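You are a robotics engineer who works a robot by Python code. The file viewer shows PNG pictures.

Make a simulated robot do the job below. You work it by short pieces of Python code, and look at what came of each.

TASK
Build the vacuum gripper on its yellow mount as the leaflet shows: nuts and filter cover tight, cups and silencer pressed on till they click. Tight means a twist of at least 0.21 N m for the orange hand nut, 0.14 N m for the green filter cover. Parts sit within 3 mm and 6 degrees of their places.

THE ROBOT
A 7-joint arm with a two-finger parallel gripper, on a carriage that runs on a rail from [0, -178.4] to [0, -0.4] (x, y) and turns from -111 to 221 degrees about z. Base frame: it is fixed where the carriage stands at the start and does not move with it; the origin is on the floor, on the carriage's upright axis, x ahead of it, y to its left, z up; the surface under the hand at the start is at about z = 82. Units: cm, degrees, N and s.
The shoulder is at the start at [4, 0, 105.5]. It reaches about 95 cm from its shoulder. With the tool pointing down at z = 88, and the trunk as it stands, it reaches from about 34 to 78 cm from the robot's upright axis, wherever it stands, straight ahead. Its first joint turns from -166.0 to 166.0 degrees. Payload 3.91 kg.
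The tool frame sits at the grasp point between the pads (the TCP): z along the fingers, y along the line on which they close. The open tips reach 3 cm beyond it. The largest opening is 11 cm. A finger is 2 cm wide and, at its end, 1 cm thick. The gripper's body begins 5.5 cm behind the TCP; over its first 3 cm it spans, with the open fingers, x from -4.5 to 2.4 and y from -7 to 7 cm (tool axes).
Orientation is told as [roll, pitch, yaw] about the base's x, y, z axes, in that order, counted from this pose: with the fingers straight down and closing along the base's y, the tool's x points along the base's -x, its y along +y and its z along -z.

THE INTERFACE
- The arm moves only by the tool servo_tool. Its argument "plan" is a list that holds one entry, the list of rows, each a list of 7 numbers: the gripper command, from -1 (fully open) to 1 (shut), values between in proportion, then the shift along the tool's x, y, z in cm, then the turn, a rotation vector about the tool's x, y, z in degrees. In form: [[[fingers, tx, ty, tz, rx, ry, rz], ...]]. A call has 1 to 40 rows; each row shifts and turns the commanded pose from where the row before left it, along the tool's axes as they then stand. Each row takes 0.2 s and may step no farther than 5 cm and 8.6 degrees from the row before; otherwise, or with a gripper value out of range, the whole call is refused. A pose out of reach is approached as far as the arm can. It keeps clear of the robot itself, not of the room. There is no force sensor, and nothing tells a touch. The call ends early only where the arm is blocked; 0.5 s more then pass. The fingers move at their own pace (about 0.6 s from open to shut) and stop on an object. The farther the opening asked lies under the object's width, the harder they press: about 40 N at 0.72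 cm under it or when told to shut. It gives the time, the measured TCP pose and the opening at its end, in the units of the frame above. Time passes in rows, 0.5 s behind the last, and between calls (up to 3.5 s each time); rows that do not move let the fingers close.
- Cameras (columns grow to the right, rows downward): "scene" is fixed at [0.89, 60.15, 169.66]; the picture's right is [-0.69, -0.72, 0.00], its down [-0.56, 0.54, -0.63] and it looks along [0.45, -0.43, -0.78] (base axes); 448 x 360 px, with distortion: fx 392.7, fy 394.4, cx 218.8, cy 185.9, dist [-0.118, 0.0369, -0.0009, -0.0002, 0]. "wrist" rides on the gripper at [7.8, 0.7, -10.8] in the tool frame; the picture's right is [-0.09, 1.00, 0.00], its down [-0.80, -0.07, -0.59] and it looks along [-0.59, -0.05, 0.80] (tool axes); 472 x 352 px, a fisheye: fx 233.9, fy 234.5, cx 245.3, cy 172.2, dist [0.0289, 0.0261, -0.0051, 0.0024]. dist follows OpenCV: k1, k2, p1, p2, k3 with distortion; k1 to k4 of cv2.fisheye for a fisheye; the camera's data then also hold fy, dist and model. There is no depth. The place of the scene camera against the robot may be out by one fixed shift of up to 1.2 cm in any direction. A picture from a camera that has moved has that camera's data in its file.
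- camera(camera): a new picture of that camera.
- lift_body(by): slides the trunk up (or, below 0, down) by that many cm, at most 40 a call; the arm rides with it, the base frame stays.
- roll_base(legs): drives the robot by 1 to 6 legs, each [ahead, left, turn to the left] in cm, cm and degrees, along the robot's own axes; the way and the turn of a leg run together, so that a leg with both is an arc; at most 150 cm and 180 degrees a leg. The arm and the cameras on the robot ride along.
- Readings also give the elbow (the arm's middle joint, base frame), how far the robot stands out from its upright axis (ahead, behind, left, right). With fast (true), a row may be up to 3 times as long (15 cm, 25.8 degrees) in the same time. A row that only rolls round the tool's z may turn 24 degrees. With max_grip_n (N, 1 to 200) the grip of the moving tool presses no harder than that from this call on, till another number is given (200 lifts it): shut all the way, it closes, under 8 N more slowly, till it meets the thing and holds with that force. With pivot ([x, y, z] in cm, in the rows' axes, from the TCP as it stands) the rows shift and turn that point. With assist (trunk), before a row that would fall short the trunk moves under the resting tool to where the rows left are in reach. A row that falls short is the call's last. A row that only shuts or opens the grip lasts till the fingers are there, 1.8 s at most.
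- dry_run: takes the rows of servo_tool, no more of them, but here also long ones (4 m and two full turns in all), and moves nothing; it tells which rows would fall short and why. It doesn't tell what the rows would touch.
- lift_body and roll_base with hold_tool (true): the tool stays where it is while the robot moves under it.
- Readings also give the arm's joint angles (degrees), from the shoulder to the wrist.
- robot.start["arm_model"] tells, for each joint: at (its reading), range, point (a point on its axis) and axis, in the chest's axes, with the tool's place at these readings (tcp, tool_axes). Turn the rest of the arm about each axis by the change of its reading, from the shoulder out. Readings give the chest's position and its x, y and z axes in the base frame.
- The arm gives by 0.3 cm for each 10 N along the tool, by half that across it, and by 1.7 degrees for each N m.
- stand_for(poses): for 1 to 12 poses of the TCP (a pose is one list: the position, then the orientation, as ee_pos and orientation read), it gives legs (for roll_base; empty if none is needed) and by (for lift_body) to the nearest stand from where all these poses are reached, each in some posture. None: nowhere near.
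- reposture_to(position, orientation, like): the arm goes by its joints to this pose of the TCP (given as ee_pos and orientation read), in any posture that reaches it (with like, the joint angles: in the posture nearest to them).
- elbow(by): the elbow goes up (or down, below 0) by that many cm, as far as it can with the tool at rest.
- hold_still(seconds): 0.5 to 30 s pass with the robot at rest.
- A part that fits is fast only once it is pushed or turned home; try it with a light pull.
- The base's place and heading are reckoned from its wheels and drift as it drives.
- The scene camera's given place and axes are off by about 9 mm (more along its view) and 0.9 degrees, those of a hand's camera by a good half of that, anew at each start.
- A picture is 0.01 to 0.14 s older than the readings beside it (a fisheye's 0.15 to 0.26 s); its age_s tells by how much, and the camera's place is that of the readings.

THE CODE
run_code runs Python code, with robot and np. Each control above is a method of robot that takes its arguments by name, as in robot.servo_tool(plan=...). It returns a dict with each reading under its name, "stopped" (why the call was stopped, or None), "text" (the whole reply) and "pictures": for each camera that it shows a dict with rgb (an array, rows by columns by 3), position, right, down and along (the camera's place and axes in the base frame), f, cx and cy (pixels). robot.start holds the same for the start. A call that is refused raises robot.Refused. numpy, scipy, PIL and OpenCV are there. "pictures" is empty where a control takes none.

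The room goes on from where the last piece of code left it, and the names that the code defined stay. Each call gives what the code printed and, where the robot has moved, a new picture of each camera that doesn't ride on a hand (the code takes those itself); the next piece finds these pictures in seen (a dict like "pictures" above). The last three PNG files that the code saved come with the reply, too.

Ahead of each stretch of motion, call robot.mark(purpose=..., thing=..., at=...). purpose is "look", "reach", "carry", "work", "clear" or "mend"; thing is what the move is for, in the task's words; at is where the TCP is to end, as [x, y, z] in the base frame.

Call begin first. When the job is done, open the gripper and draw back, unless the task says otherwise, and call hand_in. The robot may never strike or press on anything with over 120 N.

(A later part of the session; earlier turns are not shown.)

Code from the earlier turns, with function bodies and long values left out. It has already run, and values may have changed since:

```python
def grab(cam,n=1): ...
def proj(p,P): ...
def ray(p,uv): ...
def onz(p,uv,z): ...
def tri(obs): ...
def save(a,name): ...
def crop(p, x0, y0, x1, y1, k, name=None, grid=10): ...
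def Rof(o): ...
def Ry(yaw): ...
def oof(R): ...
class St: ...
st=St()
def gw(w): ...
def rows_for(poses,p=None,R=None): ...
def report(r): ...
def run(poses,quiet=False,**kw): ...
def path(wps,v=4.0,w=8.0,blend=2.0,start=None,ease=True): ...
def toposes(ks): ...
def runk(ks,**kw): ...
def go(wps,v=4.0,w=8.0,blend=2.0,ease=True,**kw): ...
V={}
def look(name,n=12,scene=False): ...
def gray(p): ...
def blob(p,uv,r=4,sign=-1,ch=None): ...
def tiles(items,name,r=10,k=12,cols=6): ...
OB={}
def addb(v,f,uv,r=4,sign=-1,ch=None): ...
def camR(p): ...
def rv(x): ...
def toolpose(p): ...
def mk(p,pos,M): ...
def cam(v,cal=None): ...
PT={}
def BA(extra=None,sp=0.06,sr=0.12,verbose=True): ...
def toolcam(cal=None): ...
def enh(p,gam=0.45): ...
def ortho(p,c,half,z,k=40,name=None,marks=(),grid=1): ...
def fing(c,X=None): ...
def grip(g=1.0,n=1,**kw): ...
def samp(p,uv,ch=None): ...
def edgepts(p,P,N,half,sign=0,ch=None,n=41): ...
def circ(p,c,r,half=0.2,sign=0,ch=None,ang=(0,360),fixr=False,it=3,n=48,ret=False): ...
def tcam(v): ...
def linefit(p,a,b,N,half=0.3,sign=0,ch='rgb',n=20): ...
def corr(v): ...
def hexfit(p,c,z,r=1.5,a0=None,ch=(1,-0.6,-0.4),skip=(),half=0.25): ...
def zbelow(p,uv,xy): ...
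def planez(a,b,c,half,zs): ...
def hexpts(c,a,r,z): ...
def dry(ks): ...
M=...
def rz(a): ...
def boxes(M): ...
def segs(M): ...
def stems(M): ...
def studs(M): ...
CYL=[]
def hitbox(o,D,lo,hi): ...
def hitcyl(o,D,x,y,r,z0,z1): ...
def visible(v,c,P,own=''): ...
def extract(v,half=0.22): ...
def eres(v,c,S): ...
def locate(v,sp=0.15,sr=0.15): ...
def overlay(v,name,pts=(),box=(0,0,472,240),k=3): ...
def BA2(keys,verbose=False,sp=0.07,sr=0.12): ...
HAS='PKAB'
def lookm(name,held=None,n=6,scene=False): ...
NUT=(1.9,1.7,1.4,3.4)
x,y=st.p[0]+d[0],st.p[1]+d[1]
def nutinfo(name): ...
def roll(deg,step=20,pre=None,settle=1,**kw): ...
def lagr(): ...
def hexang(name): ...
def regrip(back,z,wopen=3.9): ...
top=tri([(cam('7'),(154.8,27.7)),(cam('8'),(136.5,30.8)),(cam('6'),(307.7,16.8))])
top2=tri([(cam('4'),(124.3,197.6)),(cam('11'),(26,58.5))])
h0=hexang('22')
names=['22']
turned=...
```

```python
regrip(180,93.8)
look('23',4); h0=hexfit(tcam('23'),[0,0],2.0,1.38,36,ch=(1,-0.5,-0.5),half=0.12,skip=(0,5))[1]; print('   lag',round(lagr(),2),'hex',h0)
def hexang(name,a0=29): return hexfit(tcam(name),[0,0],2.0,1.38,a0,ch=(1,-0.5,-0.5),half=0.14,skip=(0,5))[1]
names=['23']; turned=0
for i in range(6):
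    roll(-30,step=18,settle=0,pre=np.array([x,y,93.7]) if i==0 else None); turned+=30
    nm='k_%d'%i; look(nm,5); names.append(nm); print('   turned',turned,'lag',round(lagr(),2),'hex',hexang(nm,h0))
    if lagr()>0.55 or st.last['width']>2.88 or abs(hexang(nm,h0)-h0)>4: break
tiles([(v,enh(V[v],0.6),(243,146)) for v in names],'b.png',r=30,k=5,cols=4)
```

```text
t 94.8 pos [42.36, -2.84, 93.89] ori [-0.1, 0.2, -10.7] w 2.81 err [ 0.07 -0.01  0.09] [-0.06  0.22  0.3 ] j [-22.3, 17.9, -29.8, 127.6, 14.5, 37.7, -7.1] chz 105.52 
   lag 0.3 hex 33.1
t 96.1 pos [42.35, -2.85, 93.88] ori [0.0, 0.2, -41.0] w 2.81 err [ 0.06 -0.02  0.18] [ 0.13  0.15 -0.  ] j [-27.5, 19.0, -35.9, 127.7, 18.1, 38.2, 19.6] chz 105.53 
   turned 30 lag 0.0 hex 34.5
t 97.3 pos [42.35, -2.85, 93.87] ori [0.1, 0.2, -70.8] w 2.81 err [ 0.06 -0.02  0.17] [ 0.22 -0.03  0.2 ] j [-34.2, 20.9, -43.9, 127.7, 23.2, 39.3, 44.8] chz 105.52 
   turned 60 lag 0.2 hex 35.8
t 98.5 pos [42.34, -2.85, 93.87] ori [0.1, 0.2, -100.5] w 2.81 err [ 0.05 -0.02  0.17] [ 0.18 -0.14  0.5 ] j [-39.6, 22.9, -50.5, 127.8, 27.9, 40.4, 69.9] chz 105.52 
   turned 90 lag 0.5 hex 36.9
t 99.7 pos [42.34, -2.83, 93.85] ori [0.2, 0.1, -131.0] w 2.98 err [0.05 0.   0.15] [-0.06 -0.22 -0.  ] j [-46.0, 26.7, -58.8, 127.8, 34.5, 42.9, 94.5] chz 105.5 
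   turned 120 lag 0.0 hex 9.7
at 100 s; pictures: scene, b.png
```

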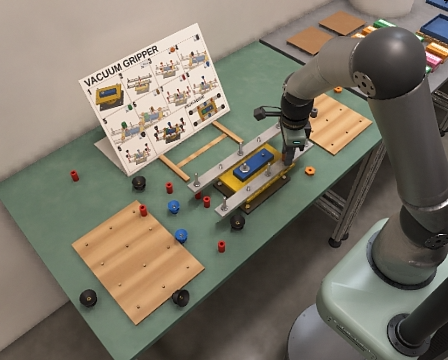

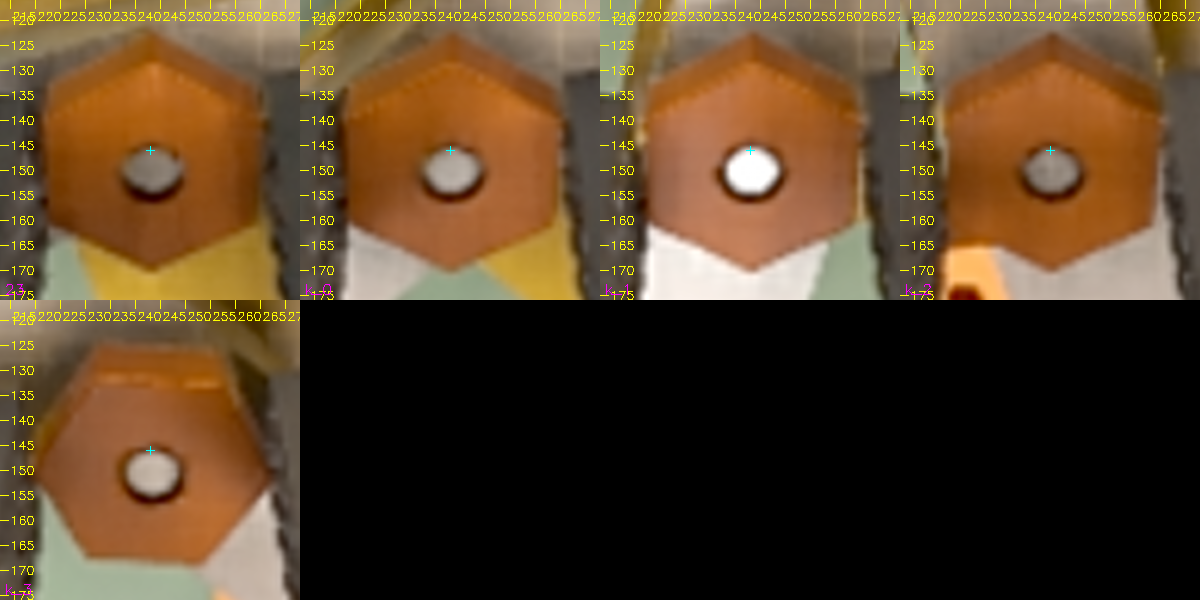

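```python
roll(-21,step=8,settle=0); look('24',5); print('   lag',round(lagr(),2))
names=['24']
for i in range(3):
    if lagr()>=0.9: break
    roll(-3,step=3,settle=0); nm='f_%d'%i; look(nm,5); names.append(nm); print('   lag',round(lagr(),2))
for nm in names:
    V[nm].update(has=HAS,cyl=[],held=NUT); c=locate(nm,sr=0.6); print('cam lag',(oof(c['TR'])[2]-oof(V[nm]['cR'])[2]+180)%360-180, hexfit(c,studs(M)['s1'],91.95,1.38,None,ch=(1,-0.5,-0.5),half=0.14))
tiles([(v,enh(V[v],0.6),(243,146)) for v in names],'b.png',r=30,k=5,cols=4)
```

```text
t 101.0 pos [42.34, -2.88, 93.84] ori [0.0, 0.2, -151.0] w 2.83 err [ 0.05 -0.05  0.14] [ 0.1  -0.18  1.  ] j [-49.2, 29.3, -63.2, 127.8, 38.7, 44.7, 110.7] chz 105.49 
   lag 1.0
24 T [42.22 -2.89 93.79] ori [-1.1000e-01  1.4000e-01 -1.5002e+02] cmd-T [ 0.07  0.06 -0.09] sd [0.017 0.01  0.021] rms 0.69 {'Py-1': 19, 'Py+1': 5, 'Kx-1': 34, 'Ky-1': 10, 'Ky+1': 3, 'Ax-1': 34, 'Ay-1': 3, 'Ax+1': 60, 'By-1': 3, 'Bx+1': 21}
cam lag 1.9833828239982267 (array([42.24, -2.85, 91.95]), 39.2, 1.389, 0.02)
at 101 s; pictures: scene, b.png
```

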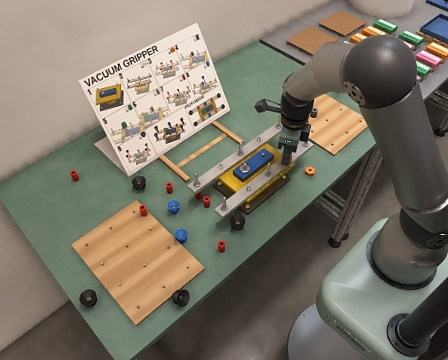

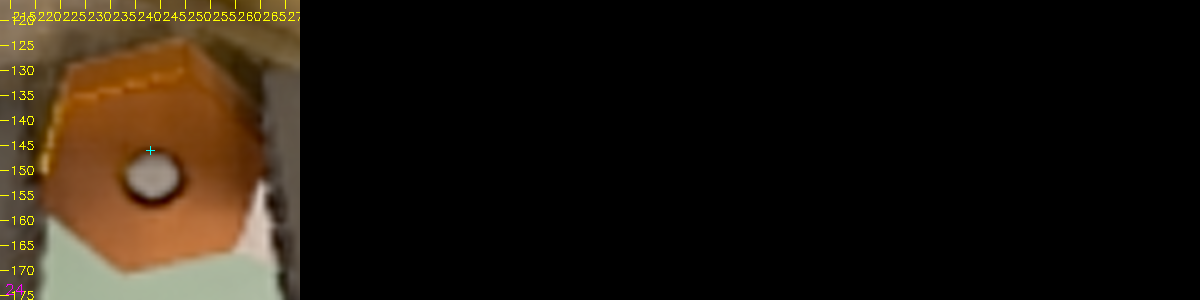

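```python
CYL.append((42.2,-2.85,1.85,90.6,92.1))
n3=PT['n3']+np.array([0.07,0.0,0])
k1=path([([x,y,99.3],None,gw(4.2)),([n3[0],n3[1],99.3],-141,gw(4.5)),([n3[0],n3[1],85.5],None,None)],v=3.5,blend=2.0,start=(st.p,st.yaw,gw(3.9)))
dry(k1)
robot.mark(purpose='clear',thing='orange hand nut',at=[float(x),float(y),99.3])
grip(gw(3.9),max_grip_n=200)
robot.mark(purpose='reach',thing='orange hand nut',at=[float(n3[0]),float(n3[1]),85.5])
i0=[i for i,k in enumerate(k1) if k[2]<95 and i>5][0]
k1=path([([x,y,99.3],None,gw(4.2)),([n3[0],n3[1],99.3],-141,gw(4.5)),([n3[0],n3[1],89.5],None,None)],v=3.5,blend=2.0)
runk(k1)
c=lookm('25',None,6,True)
print('stem in tool',c['TR'].T@(stems(M)['Br']-c['T']),c['TR'].T@(stems(M)['Ar']-c['T']),'nut',c['TR'].T@(PT['n3']-c['T']))
overlay('25','a.png',[PT['n3']]+list(stems(M).values()),k=3)
crop(V['S25'],230,70,350,190,7,'b.png')
```

```text
every row is in reach
t 101.5 pos [42.33, -2.88, 93.84] ori [0.0, 0.3, -152.0] w 3.93 err [ 0.04 -0.05  0.14] [ 0.14 -0.26 -0.  ] j [-49.3, 29.5, -63.4, 127.9, 38.9, 44.8, 111.5] chz 105.49 
t 104.0 pos [50.08, -14.72, 89.5] ori [-0.1, 0.1, -140.9] w 4.41 err [ 0.1  -0.08  0.  ] [ 0.14 -0.01  0.1 ] j [-20.6, 42.7, -50.5, 110.3, 44.3, 48.8, 87.2] chz 105.47 
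25 T [ 49.81 -14.69  89.39] ori [-2.0000e-01  6.0000e-02 -1.4111e+02] cmd-T [0.17 0.06 0.11] sd [0.025 0.007 0.028] rms 0.44 {'Py-1': 18, 'Ky-1': 10, 'Ax-1': 5, 'Ax+1': 18, 'Bx-1': 28, 'By-1': 7}
stem in tool [ 4.21623394 -0.86066325 -5.55508557] [-3.70733161 -7.28619309 -5.54043424] nut [0.10747852 0.03813048 5.5926099 ]
at 104 s; pictures: scene, a.png, b.png
```

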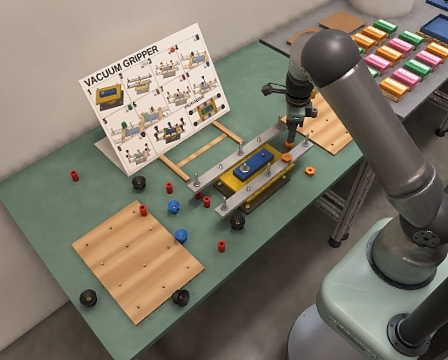

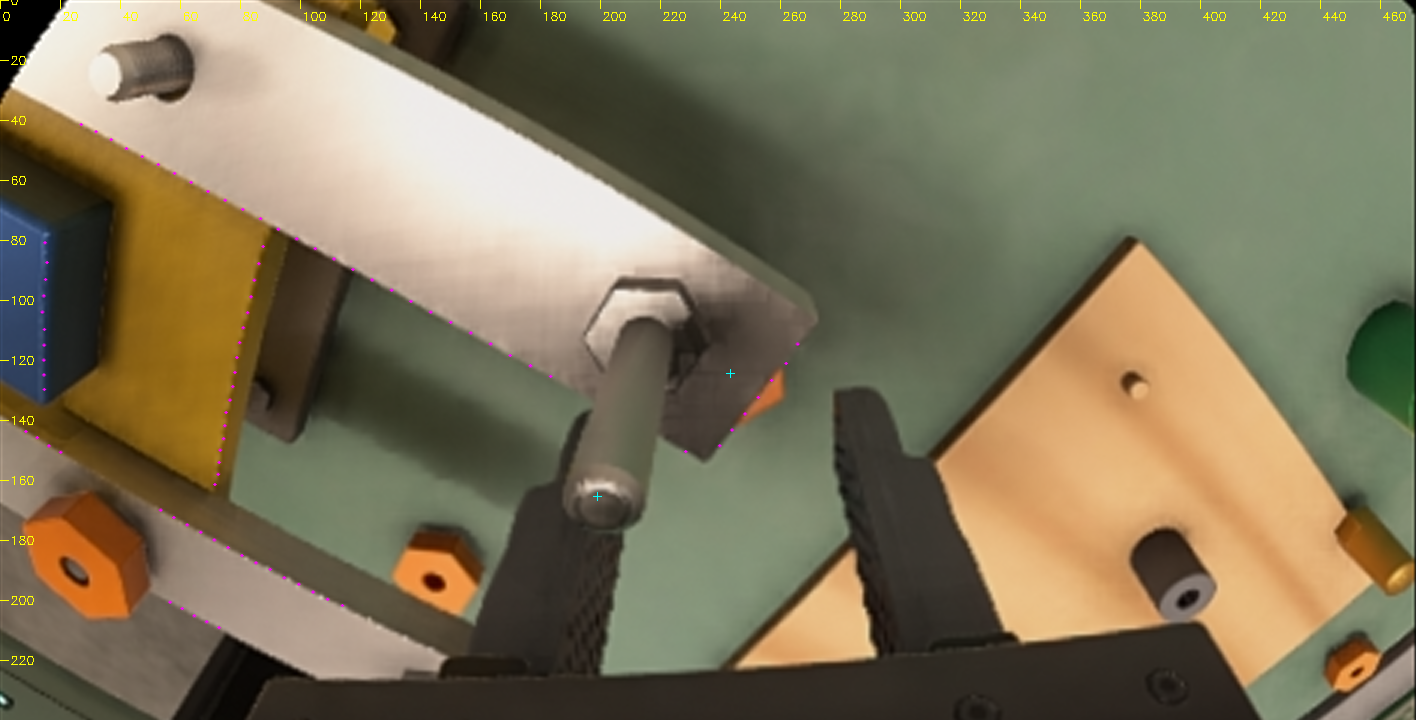

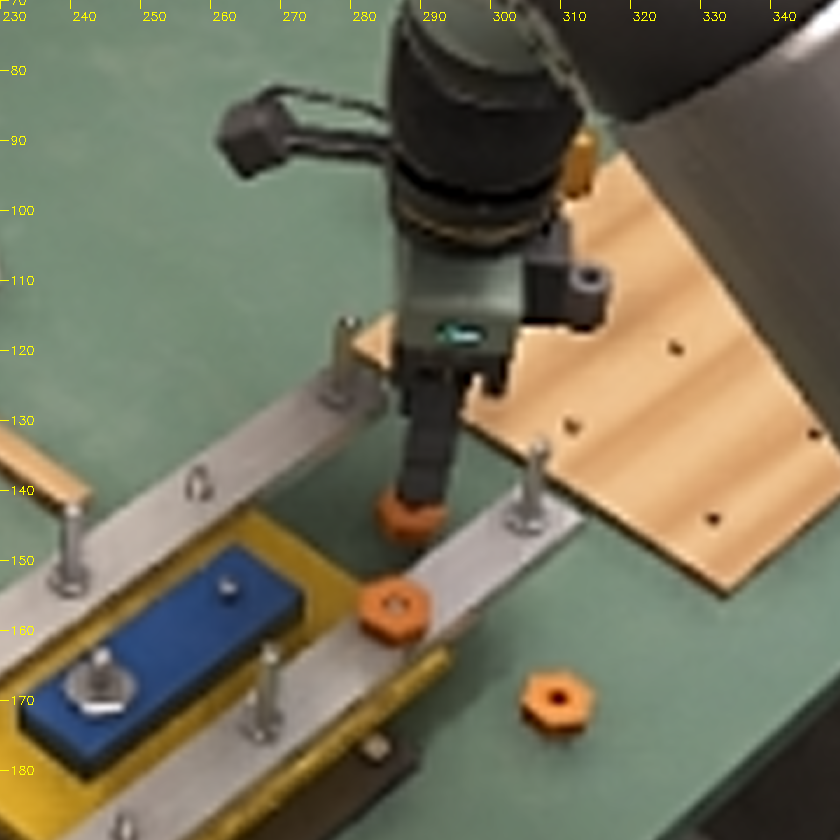

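```python
d=PT['n3']-c['T']; gx,gy=st.p[0]+d[0],st.p[1]+d[1]
ks=path([([gx,gy,85.72],None,None)],v=2.2); ks.append(np.r_[ks[-1][:4],1.0]); runk(ks,max_grip_n=30)
look('26',4)
assert 2.6<st.last['width']<3.1
s3=studs(M)['s3']; tx,ty=s3[0]+0.08,s3[1]+0.03
robot.mark(purpose='carry',thing='orange hand nut',at=[float(tx),float(ty),94.3])
ks=path([([gx,gy-0.6,88],None,None),([gx,gy-0.6,99.0],None,None)],v=3.5,blend=1.0)
ks=path([([gx,gy-0.6,88],None,None),([gx,gy-0.6,99.0],None,None),([gx+0.5,gy+2,101],-80,None),([tx,ty,100],140,None),([tx,ty,96.0],165,None)],v=3.5,w=21,blend=1.0)
print(np.round(np.array(ks),1))
runk(ks,fast=True)
c=lookm('27',NUT,8)
h=circ(tcam('27'),[0,0,1.9],0.42,0.2,1,(1,0,0)); print(h,'stud in tool',c['TR'].T@(s3-c['T']))
overlay('27','a.png',list(stems(M).values())+list(studs(M).values()),k=3)
print(st.last['text'])
```

```text
t 106.2 pos [49.96, -14.69, 85.75] ori [0.0, 0.1, -141.0] w 2.86 err [-0.12 -0.11  0.03] [ 0.06 -0.08 -0.  ] j [-18.0, 46.0, -46.6, 110.6, 47.9, 45.0, 84.8] chz 105.47 
[[  50.1  -14.9   86.8 -141.     1. ]
 [  50.1  -15.2   90.  -141.     1. ]
 [  50.1  -15.2   93.5 -141.     1. ]
 [  50.1  -15.2   96.9 -141.     1. ]
 [  50.1  -14.8   99.3 -132.5    1. ]
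 [  50.3  -13.9  100.  -111.6    1. ]
 [  50.5  -13.   100.6  -90.7    1. ]
 [  50.7  -12.1  100.9  -69.8    1. ]
 [  50.9  -11.2  100.9  -49.     1. ]
 [  51.1  -10.3  100.8  -28.1    1. ]
 [  51.3   -9.4  100.7   -7.2    1. ]
 [  51.5   -8.4  100.6   13.7    1. ]
 [  51.7   -7.5  100.5   34.6    1. ]
 [  51.9   -6.6  100.4   55.5    1. ]
 [  52.1   -5.7  100.3   76.3    1. ]
 [  52.3   -4.7  100.2   97.2    1. ]
 [  52.5   -3.8  100.1  118.1    1. ]
 [  52.7   -2.9   99.8  139.     1. ]
 [  52.8   -2.8   97.1  158.1    1. ]
 [  52.8   -2.8   96.   165.     1. ]]
t 110.7 pos [52.78, -2.9, 96.12] ori [0.0, -0.1, 165.0] w 2.86 err [ 0.03 -0.07  0.12] [0.03 0.1  0.  ] j [9.3, 25.6, 7.4, 107.2, -4.3, 47.5, -164.8] chz 105.6 
27 T [52.64 -2.88 96.06] ori [-6.0000e-02 -2.0000e-02  1.6442e+02] cmd-T [ 0.11  0.05 -0.06] sd [0.016 0.02  0.02 ] rms 0.33 {'Py+1': 4, 'Ky-1': 6, 'Kx+1': 3, 'Ay-1': 4, 'Ax+1': 12, 'Bx-1': 48, 'By-1': 6, 'Bx+1': 97, 'By+1': 3}
(array([-0.06881791, -0.00490876,  1.9       ]), 0.40227461981361157, 0.012265462881835082) stud in tool [ 0.02557536 -0.01910847  4.18407952]
time: 110.7
ee_pos: [52.78, -2.9, 96.12]
orientation: [0.0, -0.1, 165.0]
width: 2.86
joint angles: [9.3, 25.6, 7.4, 107.2, -4.3, 47.5, -164.8]
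elbow: [23.87, -2.46, 138.22]
joints allow a turn about the tool's z of: [360.0, -50.0]
trunk travel left (down, up): [-50.0, 9.0]
robot x, y, heading: [0.03, 0.13, 0.1]
stands out: [62.7, 20.9, 24.3, 199.4]
chest position: [-0.05, 0.03, 105.6]
chest axes: [[1.0, 0.0, 0.0001], [0.0, 1.0, 0.0], [-0.0001, 0.0, 1.0]]
at 111 s; pictures: scene, a.png
```

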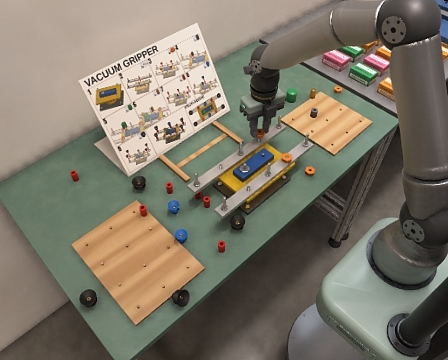

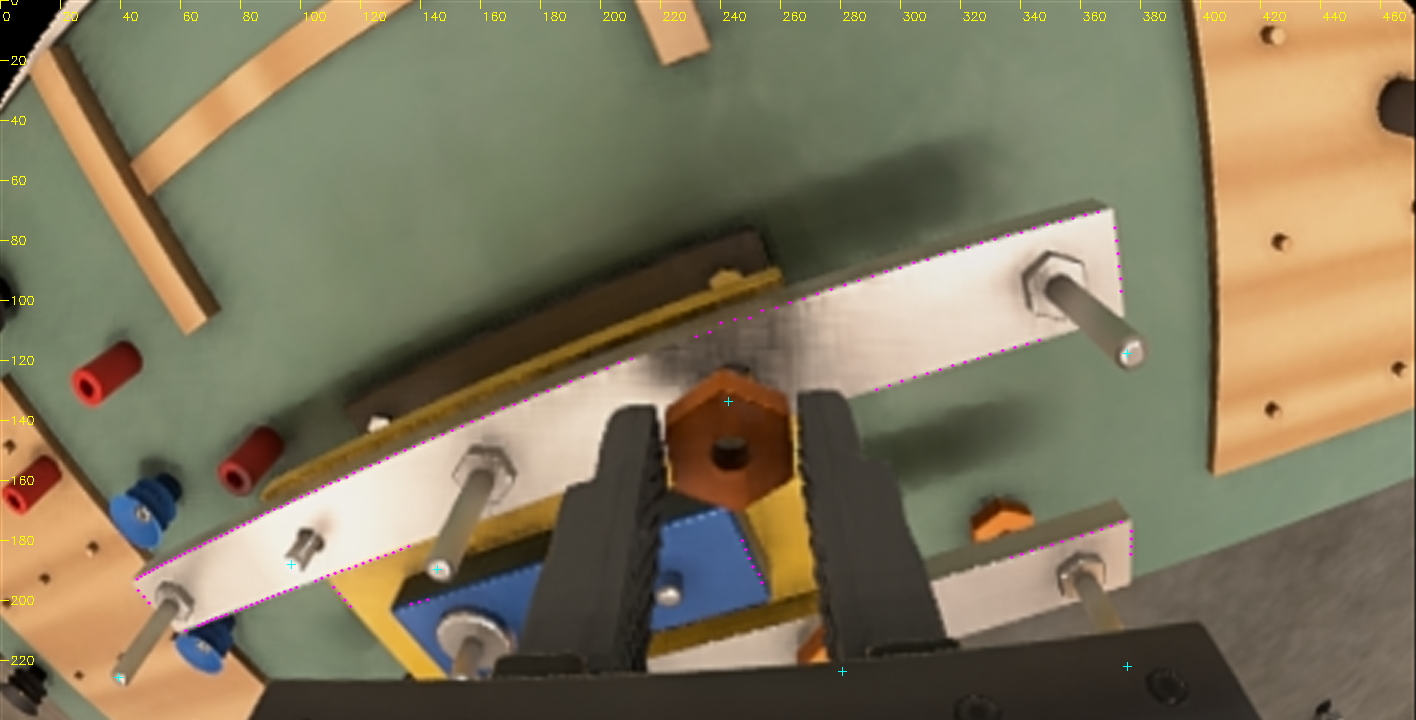

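```python
def stroke(back,fwd,z=None,wopen=3.9,**kw):
    p=st.p.copy(); ks=[]; yaw=st.yaw
    if back:
        g=gw(wopen); ks.append(np.r_[p,yaw,g])
        ks+=path([(p,yaw+back,None)],w=23.5,start=(p,yaw,g)); yaw+=back; ks.append(np.r_[p,yaw,1.0])
    if z is not None: p[2]=z; ks.append(np.r_[p,yaw,1.0])
    ks+=path([(p,yaw-fwd,None)],w=23.5,start=(p,yaw,1.0))
    return runk(ks,**kw)
def seton(c,target,part,z1,z2,zmax):
    d=c['TR']@(np.r_[(c['TR'].T@(target-c['T']))[:2]-part[:2],0]); q=st.p+d
    r=go([([q[0],q[1],z1],None,None),([q[0],q[1],z2],None,None)],v=0.8,blend=0.1)
    assert r['ee_pos'][2]<zmax,'did not go on'
    return r
seton(c,s3,np.array([-0.05,0]),95.7,93.95,94.65)
robot.mark(purpose='work',thing='orange hand nut',at=[float(st.p[0]),float(st.p[1]),93.9])
names=[]
for i,(b,f) in enumerate([(0,315),(315,315),(315,315),(315,315)]):
    stroke(b,f,z=93.85 if i==0 else None,max_grip_n=24)
    nm='q%d'%i; look(nm,4); names.append(nm); print('   lag',round(lagr(),2))
    if lagr()>0.7: break
tiles([(v,enh(V[v],0.6),(243,146)) for v in names],'b.png',r=30,k=6,cols=4)
```

```text
t 111.8 pos [52.84, -2.94, 94.42] ori [0.2, 0.2, 164.8] w 2.79 err [ 0.01 -0.11  0.47] [-0.25 -0.14 -0.2 ] j [9.0, 27.4, 7.2, 107.5, -4.9, 45.3, -164.0] chz 105.62 
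t 115.5 pos [52.85, -2.83, 94.33] ori [-0.2, 0.1, -149.8] w 2.82 err [0.02 0.   0.48] [0.22 0.01 0.2 ] j [-43.4, 46.6, -65.5, 107.6, 49.7, 60.5, 106.4] chz 105.6 
   lag 0.2
t 123.5 pos [52.79, -2.79, 93.82] ori [-0.3, 0.1, -150.1] w 2.82 err [-0.04  0.04 -0.03] [ 0.31  0.06 -0.1 ] j [-43.1, 46.8, -65.0, 107.8, 49.9, 60.0, 106.7] chz 105.43 
   lag -0.1
t 131.8 pos [52.81, -2.88, 93.84] ori [-0.2, 0.1, -150.1] w 2.82 err [-0.02 -0.05 -0.01] [ 0.22  0.01 -0.1 ] j [-43.2, 46.9, -65.1, 107.8, 50.1, 60.1, 106.7] chz 105.54 
   lag -0.1
t 139.6 pos [52.81, -2.88, 93.87] ori [-0.3, 0.1, -149.8] w 2.82 err [-0.02 -0.05  0.02] [0.31 0.06 0.2 ] j [-43.3, 46.9, -65.3, 107.8, 50.2, 60.3, 106.2] chz 105.5 
   lag 0.2
at 140 s; pictures: scene, b.png
```

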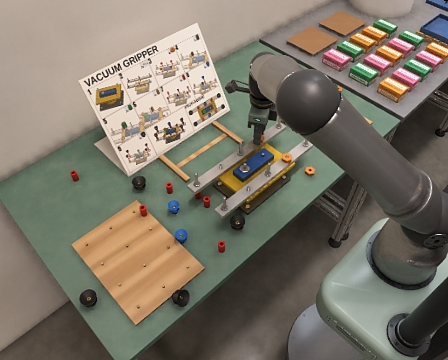

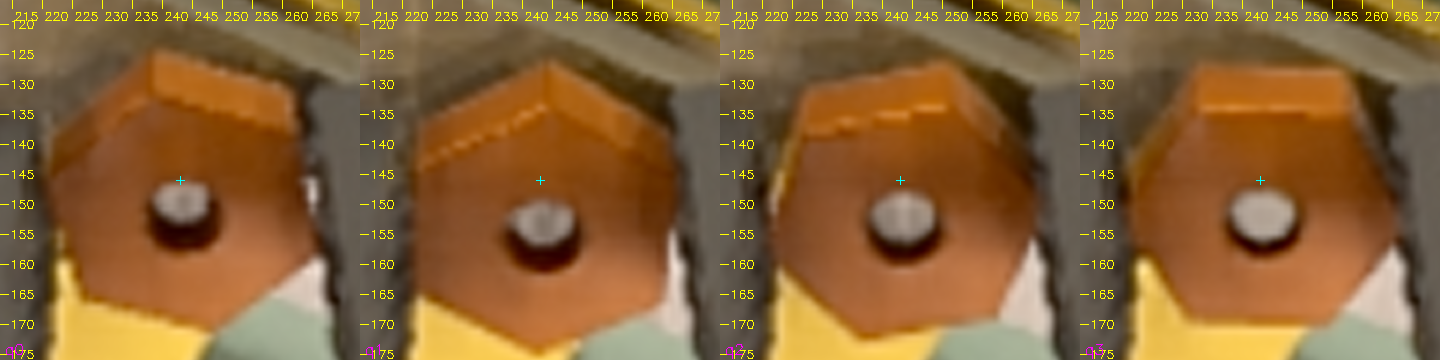

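```python
def finish(back,fwd,tag,step=12,nmax=8,a=0.7):
    stroke(back,fwd); tot=fwd; names=[]; w0=2.82
    for i in range(nmax+1):
        nm=tag+str(i); look(nm,3); names.append(nm); print('   turned',tot,'lag',round(lagr(),2),'w',st.last['width'])
        if lagr()>=a or st.last['width']>w0+0.07 or i==nmax: break
        roll(-step,step=8,settle=0); tot+=step
    tiles([(v,enh(V[v],0.6),(243,146)) for v in names],'b.png',r=30,k=4,cols=5)
finish(225,195,'r')
```

```text
t 146.0 pos [52.69, -3.07, 93.88] ori [-0.2, -0.2, -119.6] w 2.82 err [-0.14 -0.24  0.03] [-0.07  0.27  0.4 ] j [-40.3, 42.8, -59.5, 107.9, 44.3, 56.6, 80.2] chz 105.44 
   turned 195 lag 0.4 w 2.82
t 146.8 pos [52.69, -3.05, 93.88] ori [-0.2, -0.5, -131.4] w 2.82 err [-0.14 -0.22  0.03] [-0.24  0.48  0.6 ] j [-41.6, 44.3, -61.7, 107.8, 46.1, 57.9, 90.7] chz 105.44 
   turned 207 lag 0.6 w 2.82
t 147.6 pos [52.69, -2.87, 93.87] ori [-0.2, -0.5, -143.1] w 2.82 err [-0.14 -0.04  0.02] [-0.14  0.52  0.9 ] j [-42.5, 45.8, -63.6, 107.5, 47.9, 59.5, 101.2] chz 105.44 
   turned 219 lag 0.9 w 2.82
at 148 s; pictures: scene, b.png
```

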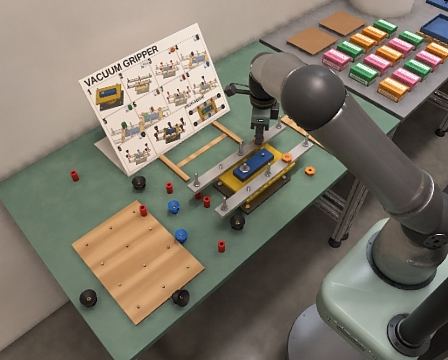

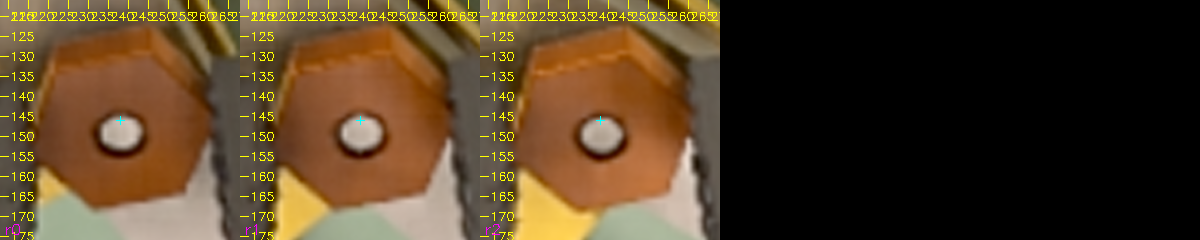

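```python
tc=toolcam()
for uv in [(90,226),(69,269),(398,207),(426,251),(43,340),(461,335)]:
    d=ray(tc,uv)[0]; print(uv,np.round(tc['position']+d*(2.3-tc['position'][0])/d[0],2))
CYL.append((52.68,-2.87,1.85,90.6,92.1))
n1=PT['n1']+np.array([0.1,0.03,0]); print(n1)
x,y=st.p[:2]
wp=[([x,y,99.3],None,gw(4.2)),([n1[0],n1[1],99.3],-176,gw(4.4)),([n1[0],n1[1],89.5],None,None)]
dry(path(wp+[([n1[0],n1[1],85.7],None,None)],v=3.5,blend=2.0,start=(st.p,st.yaw,gw(3.9))))
robot.mark(purpose='clear',thing='orange hand nut',at=[float(x),float(y),99.3])
grip(gw(3.9))
robot.mark(purpose='reach',thing='orange hand nut',at=[float(n1[0]),float(n1[1]),85.7])
go(wp,v=3.5,blend=2.0)
c=lookm('28',None,6,True)
for nm,P in [('stem',stems(M)['Ar']),('nut1',studs(M)['s1']),('n1',PT['n1'])]: print(nm,c['TR'].T@(P-c['T']))
overlay('28','a.png',[PT['n1']]+list(stems(M).values()),k=3)
```

```text
(90, 226) [ 2.3  -5.53 -6.05]
(69, 269) [ 2.3  -5.47 -7.93]
(398, 207) [ 2.3   5.46 -6.08]
(426, 251) [ 2.3   5.53 -7.94]
(43, 340) [  2.3   -5.26 -10.29]
(461, 335) [  2.3    5.31 -10.47]
[ 38.5366589  -10.41247166  83.81398139]
every row is in reach
t 148.1 pos [52.92, -2.91, 93.98] ori [0.1, 0.0, -143.7] w 3.91 err [ 0.09 -0.08  0.13] [-0.08 -0.06  0.3 ] j [-42.7, 45.6, -63.8, 107.8, 48.3, 58.9, 101.5] chz 105.45 
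t 150.8 pos [38.63, -10.4, 89.61] ori [-0.1, -0.3, -176.1] w 4.39 err [0.09 0.01 0.11] [ 0.08  0.31 -0.1 ] j [-41.1, 41.5, -69.5, 133.0, 57.7, 47.2, 106.4] chz 105.54 
28 T [ 38.47 -10.46  89.59] ori [-4.0000e-02 -2.6000e-01 -1.7613e+02] cmd-T [ 0.07  0.05 -0.09] sd [0.014 0.009 0.026] rms 0.54 {'Py-1': 11, 'Kx-1': 9, 'Ky-1': 5, 'Ax-1': 32, 'Ay-1': 7}
stem [ 3.79173119  1.16326312 -5.37709847]
nut1 [ 4.2211013  -7.35304895 -2.3027427 ]
n1 [-3.71584105e-03 -1.67755633e-02  5.77737418e+00]
at 151 s; pictures: scene, a.png
```

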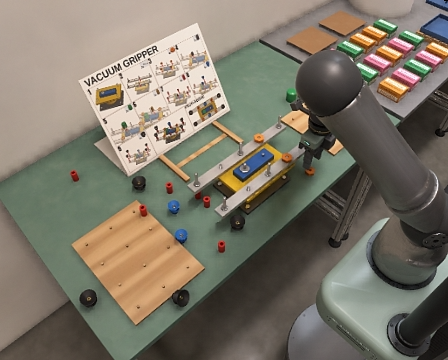

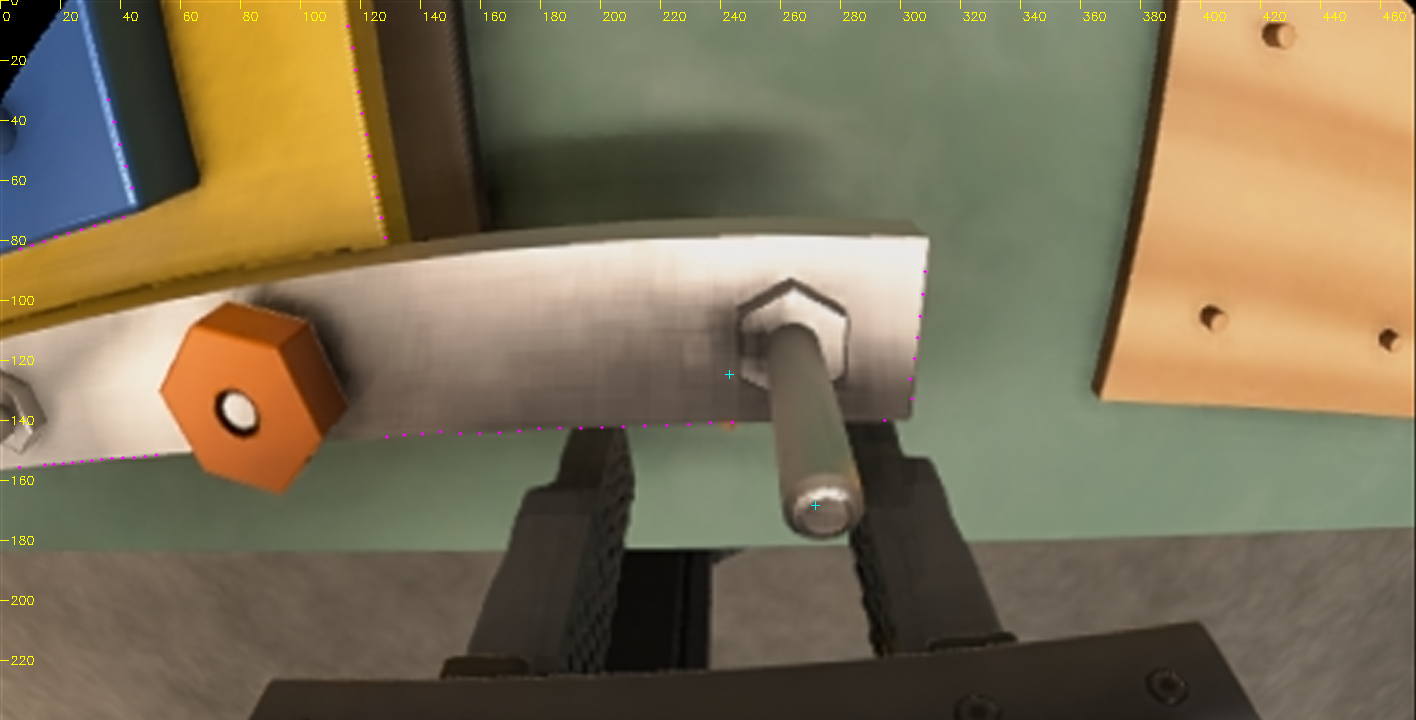

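```python
gx,gy=st.p[:2]
ks=path([([gx,gy,85.65],None,None)],v=2.2); ks.append(np.r_[ks[-1][:4],1.0]); runk(ks,max_grip_n=30)
assert 2.6<st.last['width']<3.1
s2=studs(M)['s2']; tx,ty=s2[0]+0.1,s2[1]+0.04
robot.mark(purpose='carry',thing='orange hand nut',at=[float(tx),float(ty),94.3])
ks=path([([gx-0.4,gy,88],None,None),([gx-0.4,gy,99.3],None,None),([gx+0.5,gy+4,101],-115,None),([tx,ty,100.3],160,None),([tx,ty,96.0],178,None)],v=3.5,w=21,blend=1.0)
runk(ks,fast=True)
c=lookm('29',NUT,8)
h=circ(tcam('29'),[0,0,1.9],0.42,0.2,1,(1,0,0)); print(h,'stud in tool',c['TR'].T@(s2-c['T']))
overlay('29','a.png',list(stems(M).values())+list(studs(M).values()),k=3)
```

```text
t 152.6 pos [38.55, -10.49, 85.78] ori [-0.1, -0.3, -176.1] w 2.96 err [ 0.01 -0.08  0.13] [ 0.08  0.31 -0.1 ] j [-35.7, 44.5, -62.1, 133.5, 64.6, 43.2, 101.3] chz 105.54 
t 157.7 pos [42.36, 12.29, 96.1] ori [-0.2, 0.0, 178.1] w 2.96 err [0.03 0.07 0.1 ] [ 0.2  -0.01  0.1 ] j [-36.9, 16.1, -21.8, 123.6, 9.1, 41.7, -169.0] chz 105.51 
29 T [42.2  12.24 96.09] ori [-1.6000e-01  1.9000e-01  1.7774e+02] cmd-T [ 0.13 -0.02 -0.09] sd [0.021 0.017 0.017] rms 0.58 {'Py-1': 20, 'Py+1': 20, 'Kx-1': 34, 'Ky-1': 10, 'Ax-1': 30, 'Ax+1': 81, 'Ay+1': 5, 'By+1': 3}
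(array([-1.07385621e-01, -1.17328508e-03,  1.90000000e+00]), 0.41002940405334676, 0.008768728465902959) stud in tool [0.01648141 0.07049024 4.2145982 ]
at 158 s; pictures: scene, a.png
```

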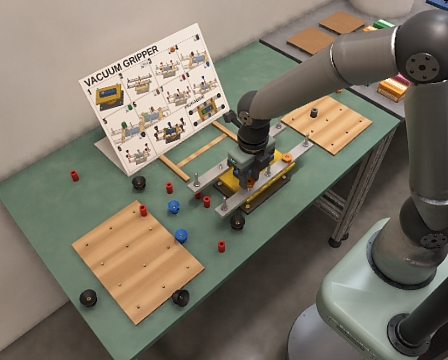

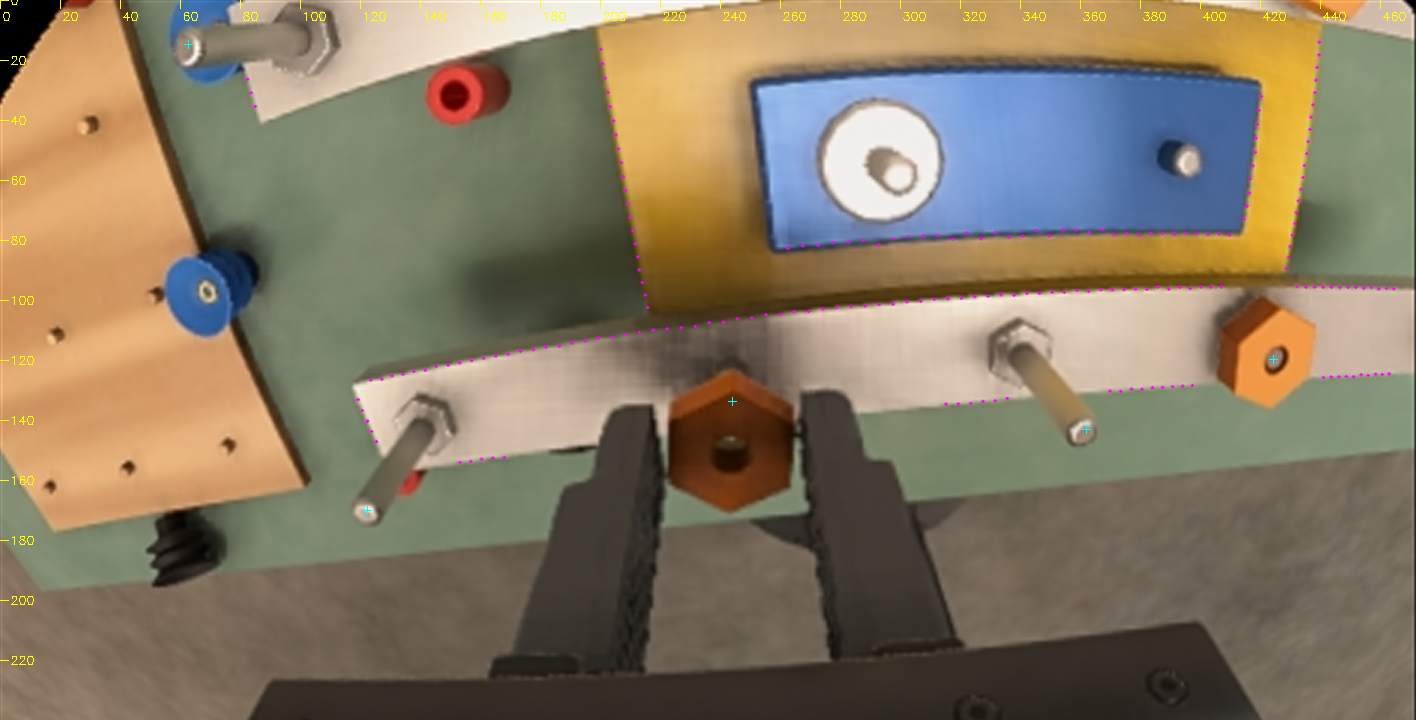

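```python
seton(c,s2,np.array([-0.07,0]),95.7,93.95,94.65)
robot.mark(purpose='work',thing='orange hand nut',at=[float(st.p[0]),float(st.p[1]),93.9])
def rundown(tag,off=13):
    names=[]; b=0
    for i in range(4):
        stroke(b,315,z=93.85 if i==0 else None,max_grip_n=24)
        nm=tag+str(i); look(nm,4); names.append(nm); print('   lag',round(lagr(),2),'hex',hexfit(tcam(nm),[0,0],1.8,1.38,None,ch=(1,-0.5,-0.5),half=0.14)[1])
        if lagr()>0.7: break
        b=315-off if (i==0 and st.last['width']>2.9) else 315
    tiles([(v,enh(V[v],0.6),(243,146)) for v in names],'b.png',r=30,k=5,cols=4)
rundown('u')
```

```text
t 158.9 pos [42.42, 12.09, 94.45] ori [-0.2, 0.0, 178.0] w 2.96 err [ 0.01 -0.05  0.5 ] [ 0.2  -0.01  0.  ] j [-31.5, 17.8, -15.9, 124.1, 7.8, 39.0, -167.7] chz 105.49 
t 162.4 pos [42.34, 12.09, 94.41] ori [-0.2, 0.3, -136.8] w 2.97 err [-0.07 -0.05  0.56] [ 0.35 -0.08  0.2 ] j [-78.7, 51.1, -82.0, 124.3, 59.6, 63.8, 101.2] chz 105.6 
   lag 0.2 hex 36.8
t 170.5 pos [42.28, 12.22, 93.97] ori [-0.1, 0.1, -150.1] w 2.78 err [-0.13  0.08  0.12] [ 0.14 -0.04 -0.1 ] j [-79.0, 53.9, -83.3, 124.5, 61.8, 65.8, 112.8] chz 105.56 
   lag -0.1 hex 38.5
t 178.6 pos [42.33, 12.24, 93.96] ori [-0.2, 0.0, -150.2] w 2.77 err [-0.08  0.1   0.11] [ 0.17  0.1  -0.2 ] j [-78.9, 53.4, -83.2, 124.2, 61.2, 65.8, 113.3] chz 105.35 
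   lag -0.2 hex 52.1
t 186.6 pos [42.37, 12.02, 93.97] ori [-0.2, 0.1, -150.1] w 2.8 err [-0.04 -0.12  0.12] [ 0.22  0.01 -0.1 ] j [-78.9, 53.7, -83.1, 124.4, 61.7, 65.6, 113.0] chz 105.66 
   lag -0.1 hex 8.0
at 187 s; pictures: scene, b.png
```

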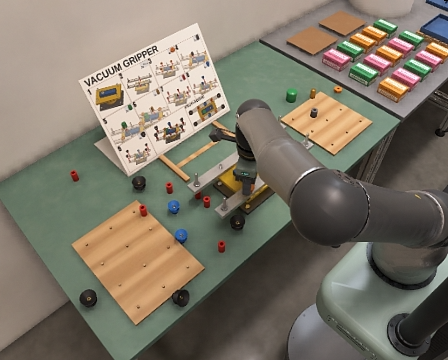

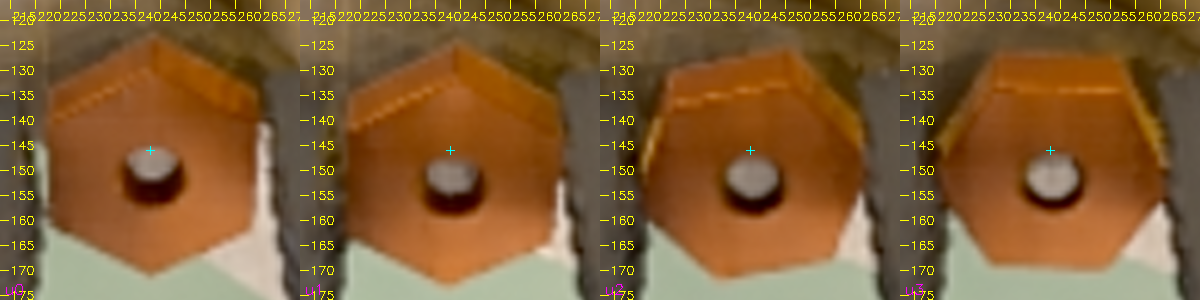

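```python
finish(225,205,'v',step=10,a=0.8)
print(st.last['text'])
S=V['S25']
OB[('25','n4')]=blob(V['25'],(452,224),3.5,-1,(1,0,0)); print(tri([(cam(v),OB[(v,'n4')]) for v in ('0','S0','25')]))
print('filter',tri([(cam('25'),(396,199.3)),(cam('0'),(123.7,146.8)),(cam('S0'),(314.2,109.4))]))
print('silencer',tri([(cam('25'),(465,192.5)),(cam('1'),(38.5,21.7)),(cam('S0'),(313.2,89.8)),(cam('0'),(105.5,175.5))]))
print('cover',tri([(cam('1'),(57.5,63)),(cam('S25'),(292,92))]))
```

```text
t 193.0 pos [42.24, 12.1, 93.87] ori [-0.1, 0.1, -129.3] w 2.8 err [-0.17 -0.04  0.02] [0.14 0.01 0.7 ] j [-78.4, 49.9, -80.8, 124.5, 58.6, 62.4, 94.7] chz 105.35 
   turned 205 lag 0.7 w 2.8
t 193.9 pos [42.28, 12.13, 93.88] ori [-0.2, -0.3, -139.2] w 2.84 err [-0.13 -0.01  0.03] [-0.04  0.36  0.8 ] j [-78.6, 51.5, -81.8, 124.2, 59.5, 64.0, 103.7] chz 105.35 
   turned 215 lag 0.8 w 2.84
time: 193.9
ee_pos: [42.28, 12.13, 93.88]
orientation: [-0.2, -0.3, -139.2]
width: 2.84
joint angles: [-78.6, 51.5, -81.8, 124.2, 59.5, 64.0, 103.7]
elbow: [13.88, 28.88, 128.59]
joints allow a turn about the tool's z of: [80.0, -360.0]
trunk travel left (down, up): [-50.0, 9.0]
robot x, y, heading: [0.04, 0.13, 0.1]
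stands out: [51.4, 20.9, 37.3, 199.4]
chest position: [0.01, 0.01, 105.35]
chest axes: [[1.0, 0.0001, 0.0001], [-0.0001, 1.0, -0.0001], [-0.0001, 0.0001, 1.0]]
(array([ 55.39095687, -48.64623912,  83.96649124]), [array([-0.2,  0.1]), array([-0.1,  0.4]), array([0.7, 0.3])])
filter (array([ 52.83221326, -30.75558429,  85.76720073]), [array([-0.2,  0.3]), array([-0.3,  0.6]), array([-0.1,  0.4])])
silencer (array([ 59.02718922, -38.0593305 ,  86.50554958]), [array([1.2, 0.2]), array([ 0.1, -0.6]), array([-0. ,  0.3]), array([0.1, 0.2])])
cover (array([ 64.13717975, -32.86128486,  85.56630854]), [array([ 0.1, -0.5]), array([-0.2, -0.1])])
at 194 s; pictures: scene, b.png
```

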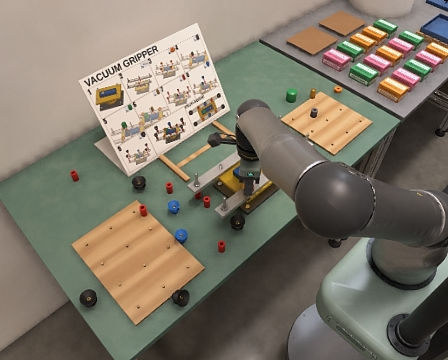

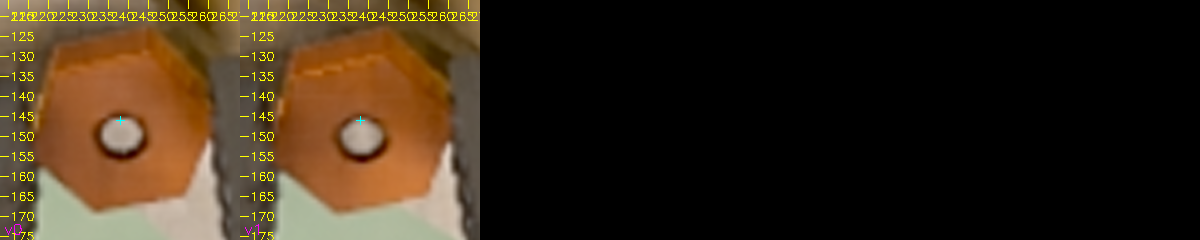

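```python
CYL.append((42.22,12.15,1.85,90.6,92.1))
n4=np.array([55.39,-48.65,83.82])
print(onz(cam('S25'),[(335,83.5),(380,110.5)],82.45), hexfit(cam('25'),n4,83.82), hexfit(cam('0'),n4,83.82))
x,y=st.p[:2]
wp=[([x,y,99.3],None,gw(4.2)),([x+2,y-8,101],-105,gw(4.6)),([n4[0],n4[1],99.3],62,gw(4.8)),([n4[0],n4[1],90.5],75,None)]
ks=path(wp,v=4.5,w=15,blend=2.5,start=(st.p,st.yaw,gw(3.9)))
print(robot.dry_run(plan=[rows_for(toposes(ks+[np.r_[n4[:2],85.6,75,0]]))])['text'])
robot.mark(purpose='clear',thing='orange hand nut',at=[float(x),float(y),99.3])
grip(gw(3.9))
robot.mark(purpose='reach',thing='orange hand nut',at=[float(n4[0]),float(n4[1]),85.6])
runk(ks,fast=True)
p=look('30',8,True); print(hexfit(cam('30'),n4,83.82),corr('30'))
crop(V['30'],0,0,472,240,3,'a.png',20)
```

```text
[[ 58.74519114 -52.15281615  82.45      ]
 [ 38.88694463 -51.35963775  82.45      ]] (array([ 55.37, -48.35,  83.82]), 5.3, 1.449, 0.052) (array([ 55.37, -48.51,  83.82]), 19.0, 1.412, 0.038)
every row is in reach
t 194.5 pos [42.42, 12.05, 93.95] ori [0.1, 0.2, -140.0] w 3.92 err [ 0.01 -0.09  0.1 ] [ 0.05 -0.22 -0.  ] j [-78.8, 51.5, -82.1, 124.4, 59.9, 63.7, 104.3] chz 105.35 
t 198.8 pos [55.38, -48.62, 90.65] ori [0.1, 0.0, 75.2] w 4.75 err [-0.01  0.03  0.15] [0.03 0.1  0.2 ] j [34.3, 64.7, -24.2, 46.3, 22.8, 72.6, -127.6] chz 105.42 
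(array([ 55.55, -48.53,  83.82]), 21.1, 1.389, 0.009) [ 0.08500494 -0.26292836 -0.14644892]
at 199 s; pictures: scene, a.png
```

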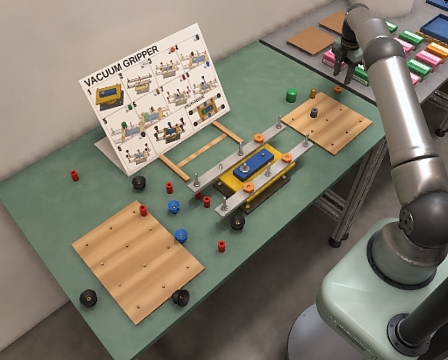

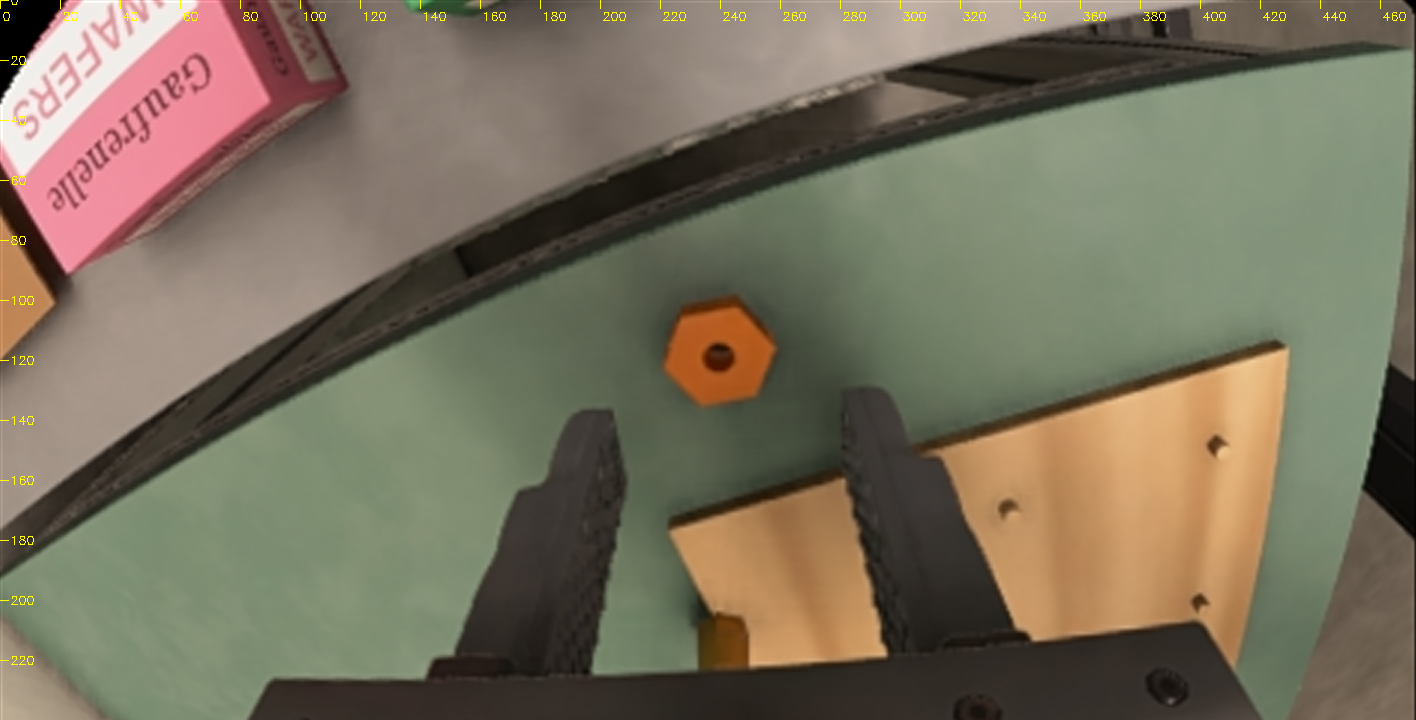

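```python
gx,gy=55.62,-48.76
ks=path([([gx,gy,87.5],108,None),([gx,gy,85.62],None,None)],v=2.2,blend=0.5); ks.append(np.r_[ks[-1][:4],1.0]); runk(ks,max_grip_n=30)
assert 2.6<st.last['width']<3.1
s4=studs(M)['s4']; tx,ty=s4[0]+0.12,s4[1]+0.0
robot.mark(purpose='carry',thing='orange hand nut',at=[float(tx),float(ty),94.3])
ks=path([([gx,gy,93],None,None),([54.5,-30,100],120,None),([tx,ty,100.3],172,None),([tx,ty,96.0],176,None)],v=4.5,w=8,blend=3)
runk(ks)
c=lookm('31',NUT,8)
h=circ(tcam('31'),[0,0,1.9],0.42,0.2,1,(1,0,0)); print(h,'stud in tool',c['TR'].T@(s4-c['T']))
overlay('31','a.png',list(stems(M).values())+list(studs(M).values()),k=3)
```

```text
t 201.7 pos [55.62, -48.76, 85.74] ori [0.2, -0.1, 108.0] w 2.86 err [0.   0.   0.12] [0.03 0.22 0.  ] j [36.1, 68.3, -19.3, 45.8, 19.1, 68.4, -158.8] chz 105.46 
t 205.8 pos [53.01, 12.17, 95.99] ori [0.2, 0.0, 175.9] w 2.8 err [ 0.18  0.01 -0.01] [-0.2   0.01 -0.1 ] j [-15.3, 27.4, -1.6, 103.9, 0.8, 48.8, -162.5] chz 105.41 
31 T [52.74 12.31 95.98] ori [  0.45   0.21 176.01] cmd-T [ 0.09 -0.15  0.02] sd [0.02  0.033 0.021] rms 0.48 {'Py-1': 15, 'Py+1': 7, 'Kx-1': 12, 'Ky-1': 10, 'Kx+1': 17, 'Ax-1': 8, 'Ay-1': 5, 'Ax+1': 23, 'Bx-1': 32, 'Bx+1': 77, 'By+1': 5}
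(array([-0.02405079, -0.00603132,  1.9       ]), 0.40667956152966267, 0.009017543902487268) stud in tool [-0.03646658  0.12390068  4.09894315]
at 206 s; pictures: scene, a.png
```

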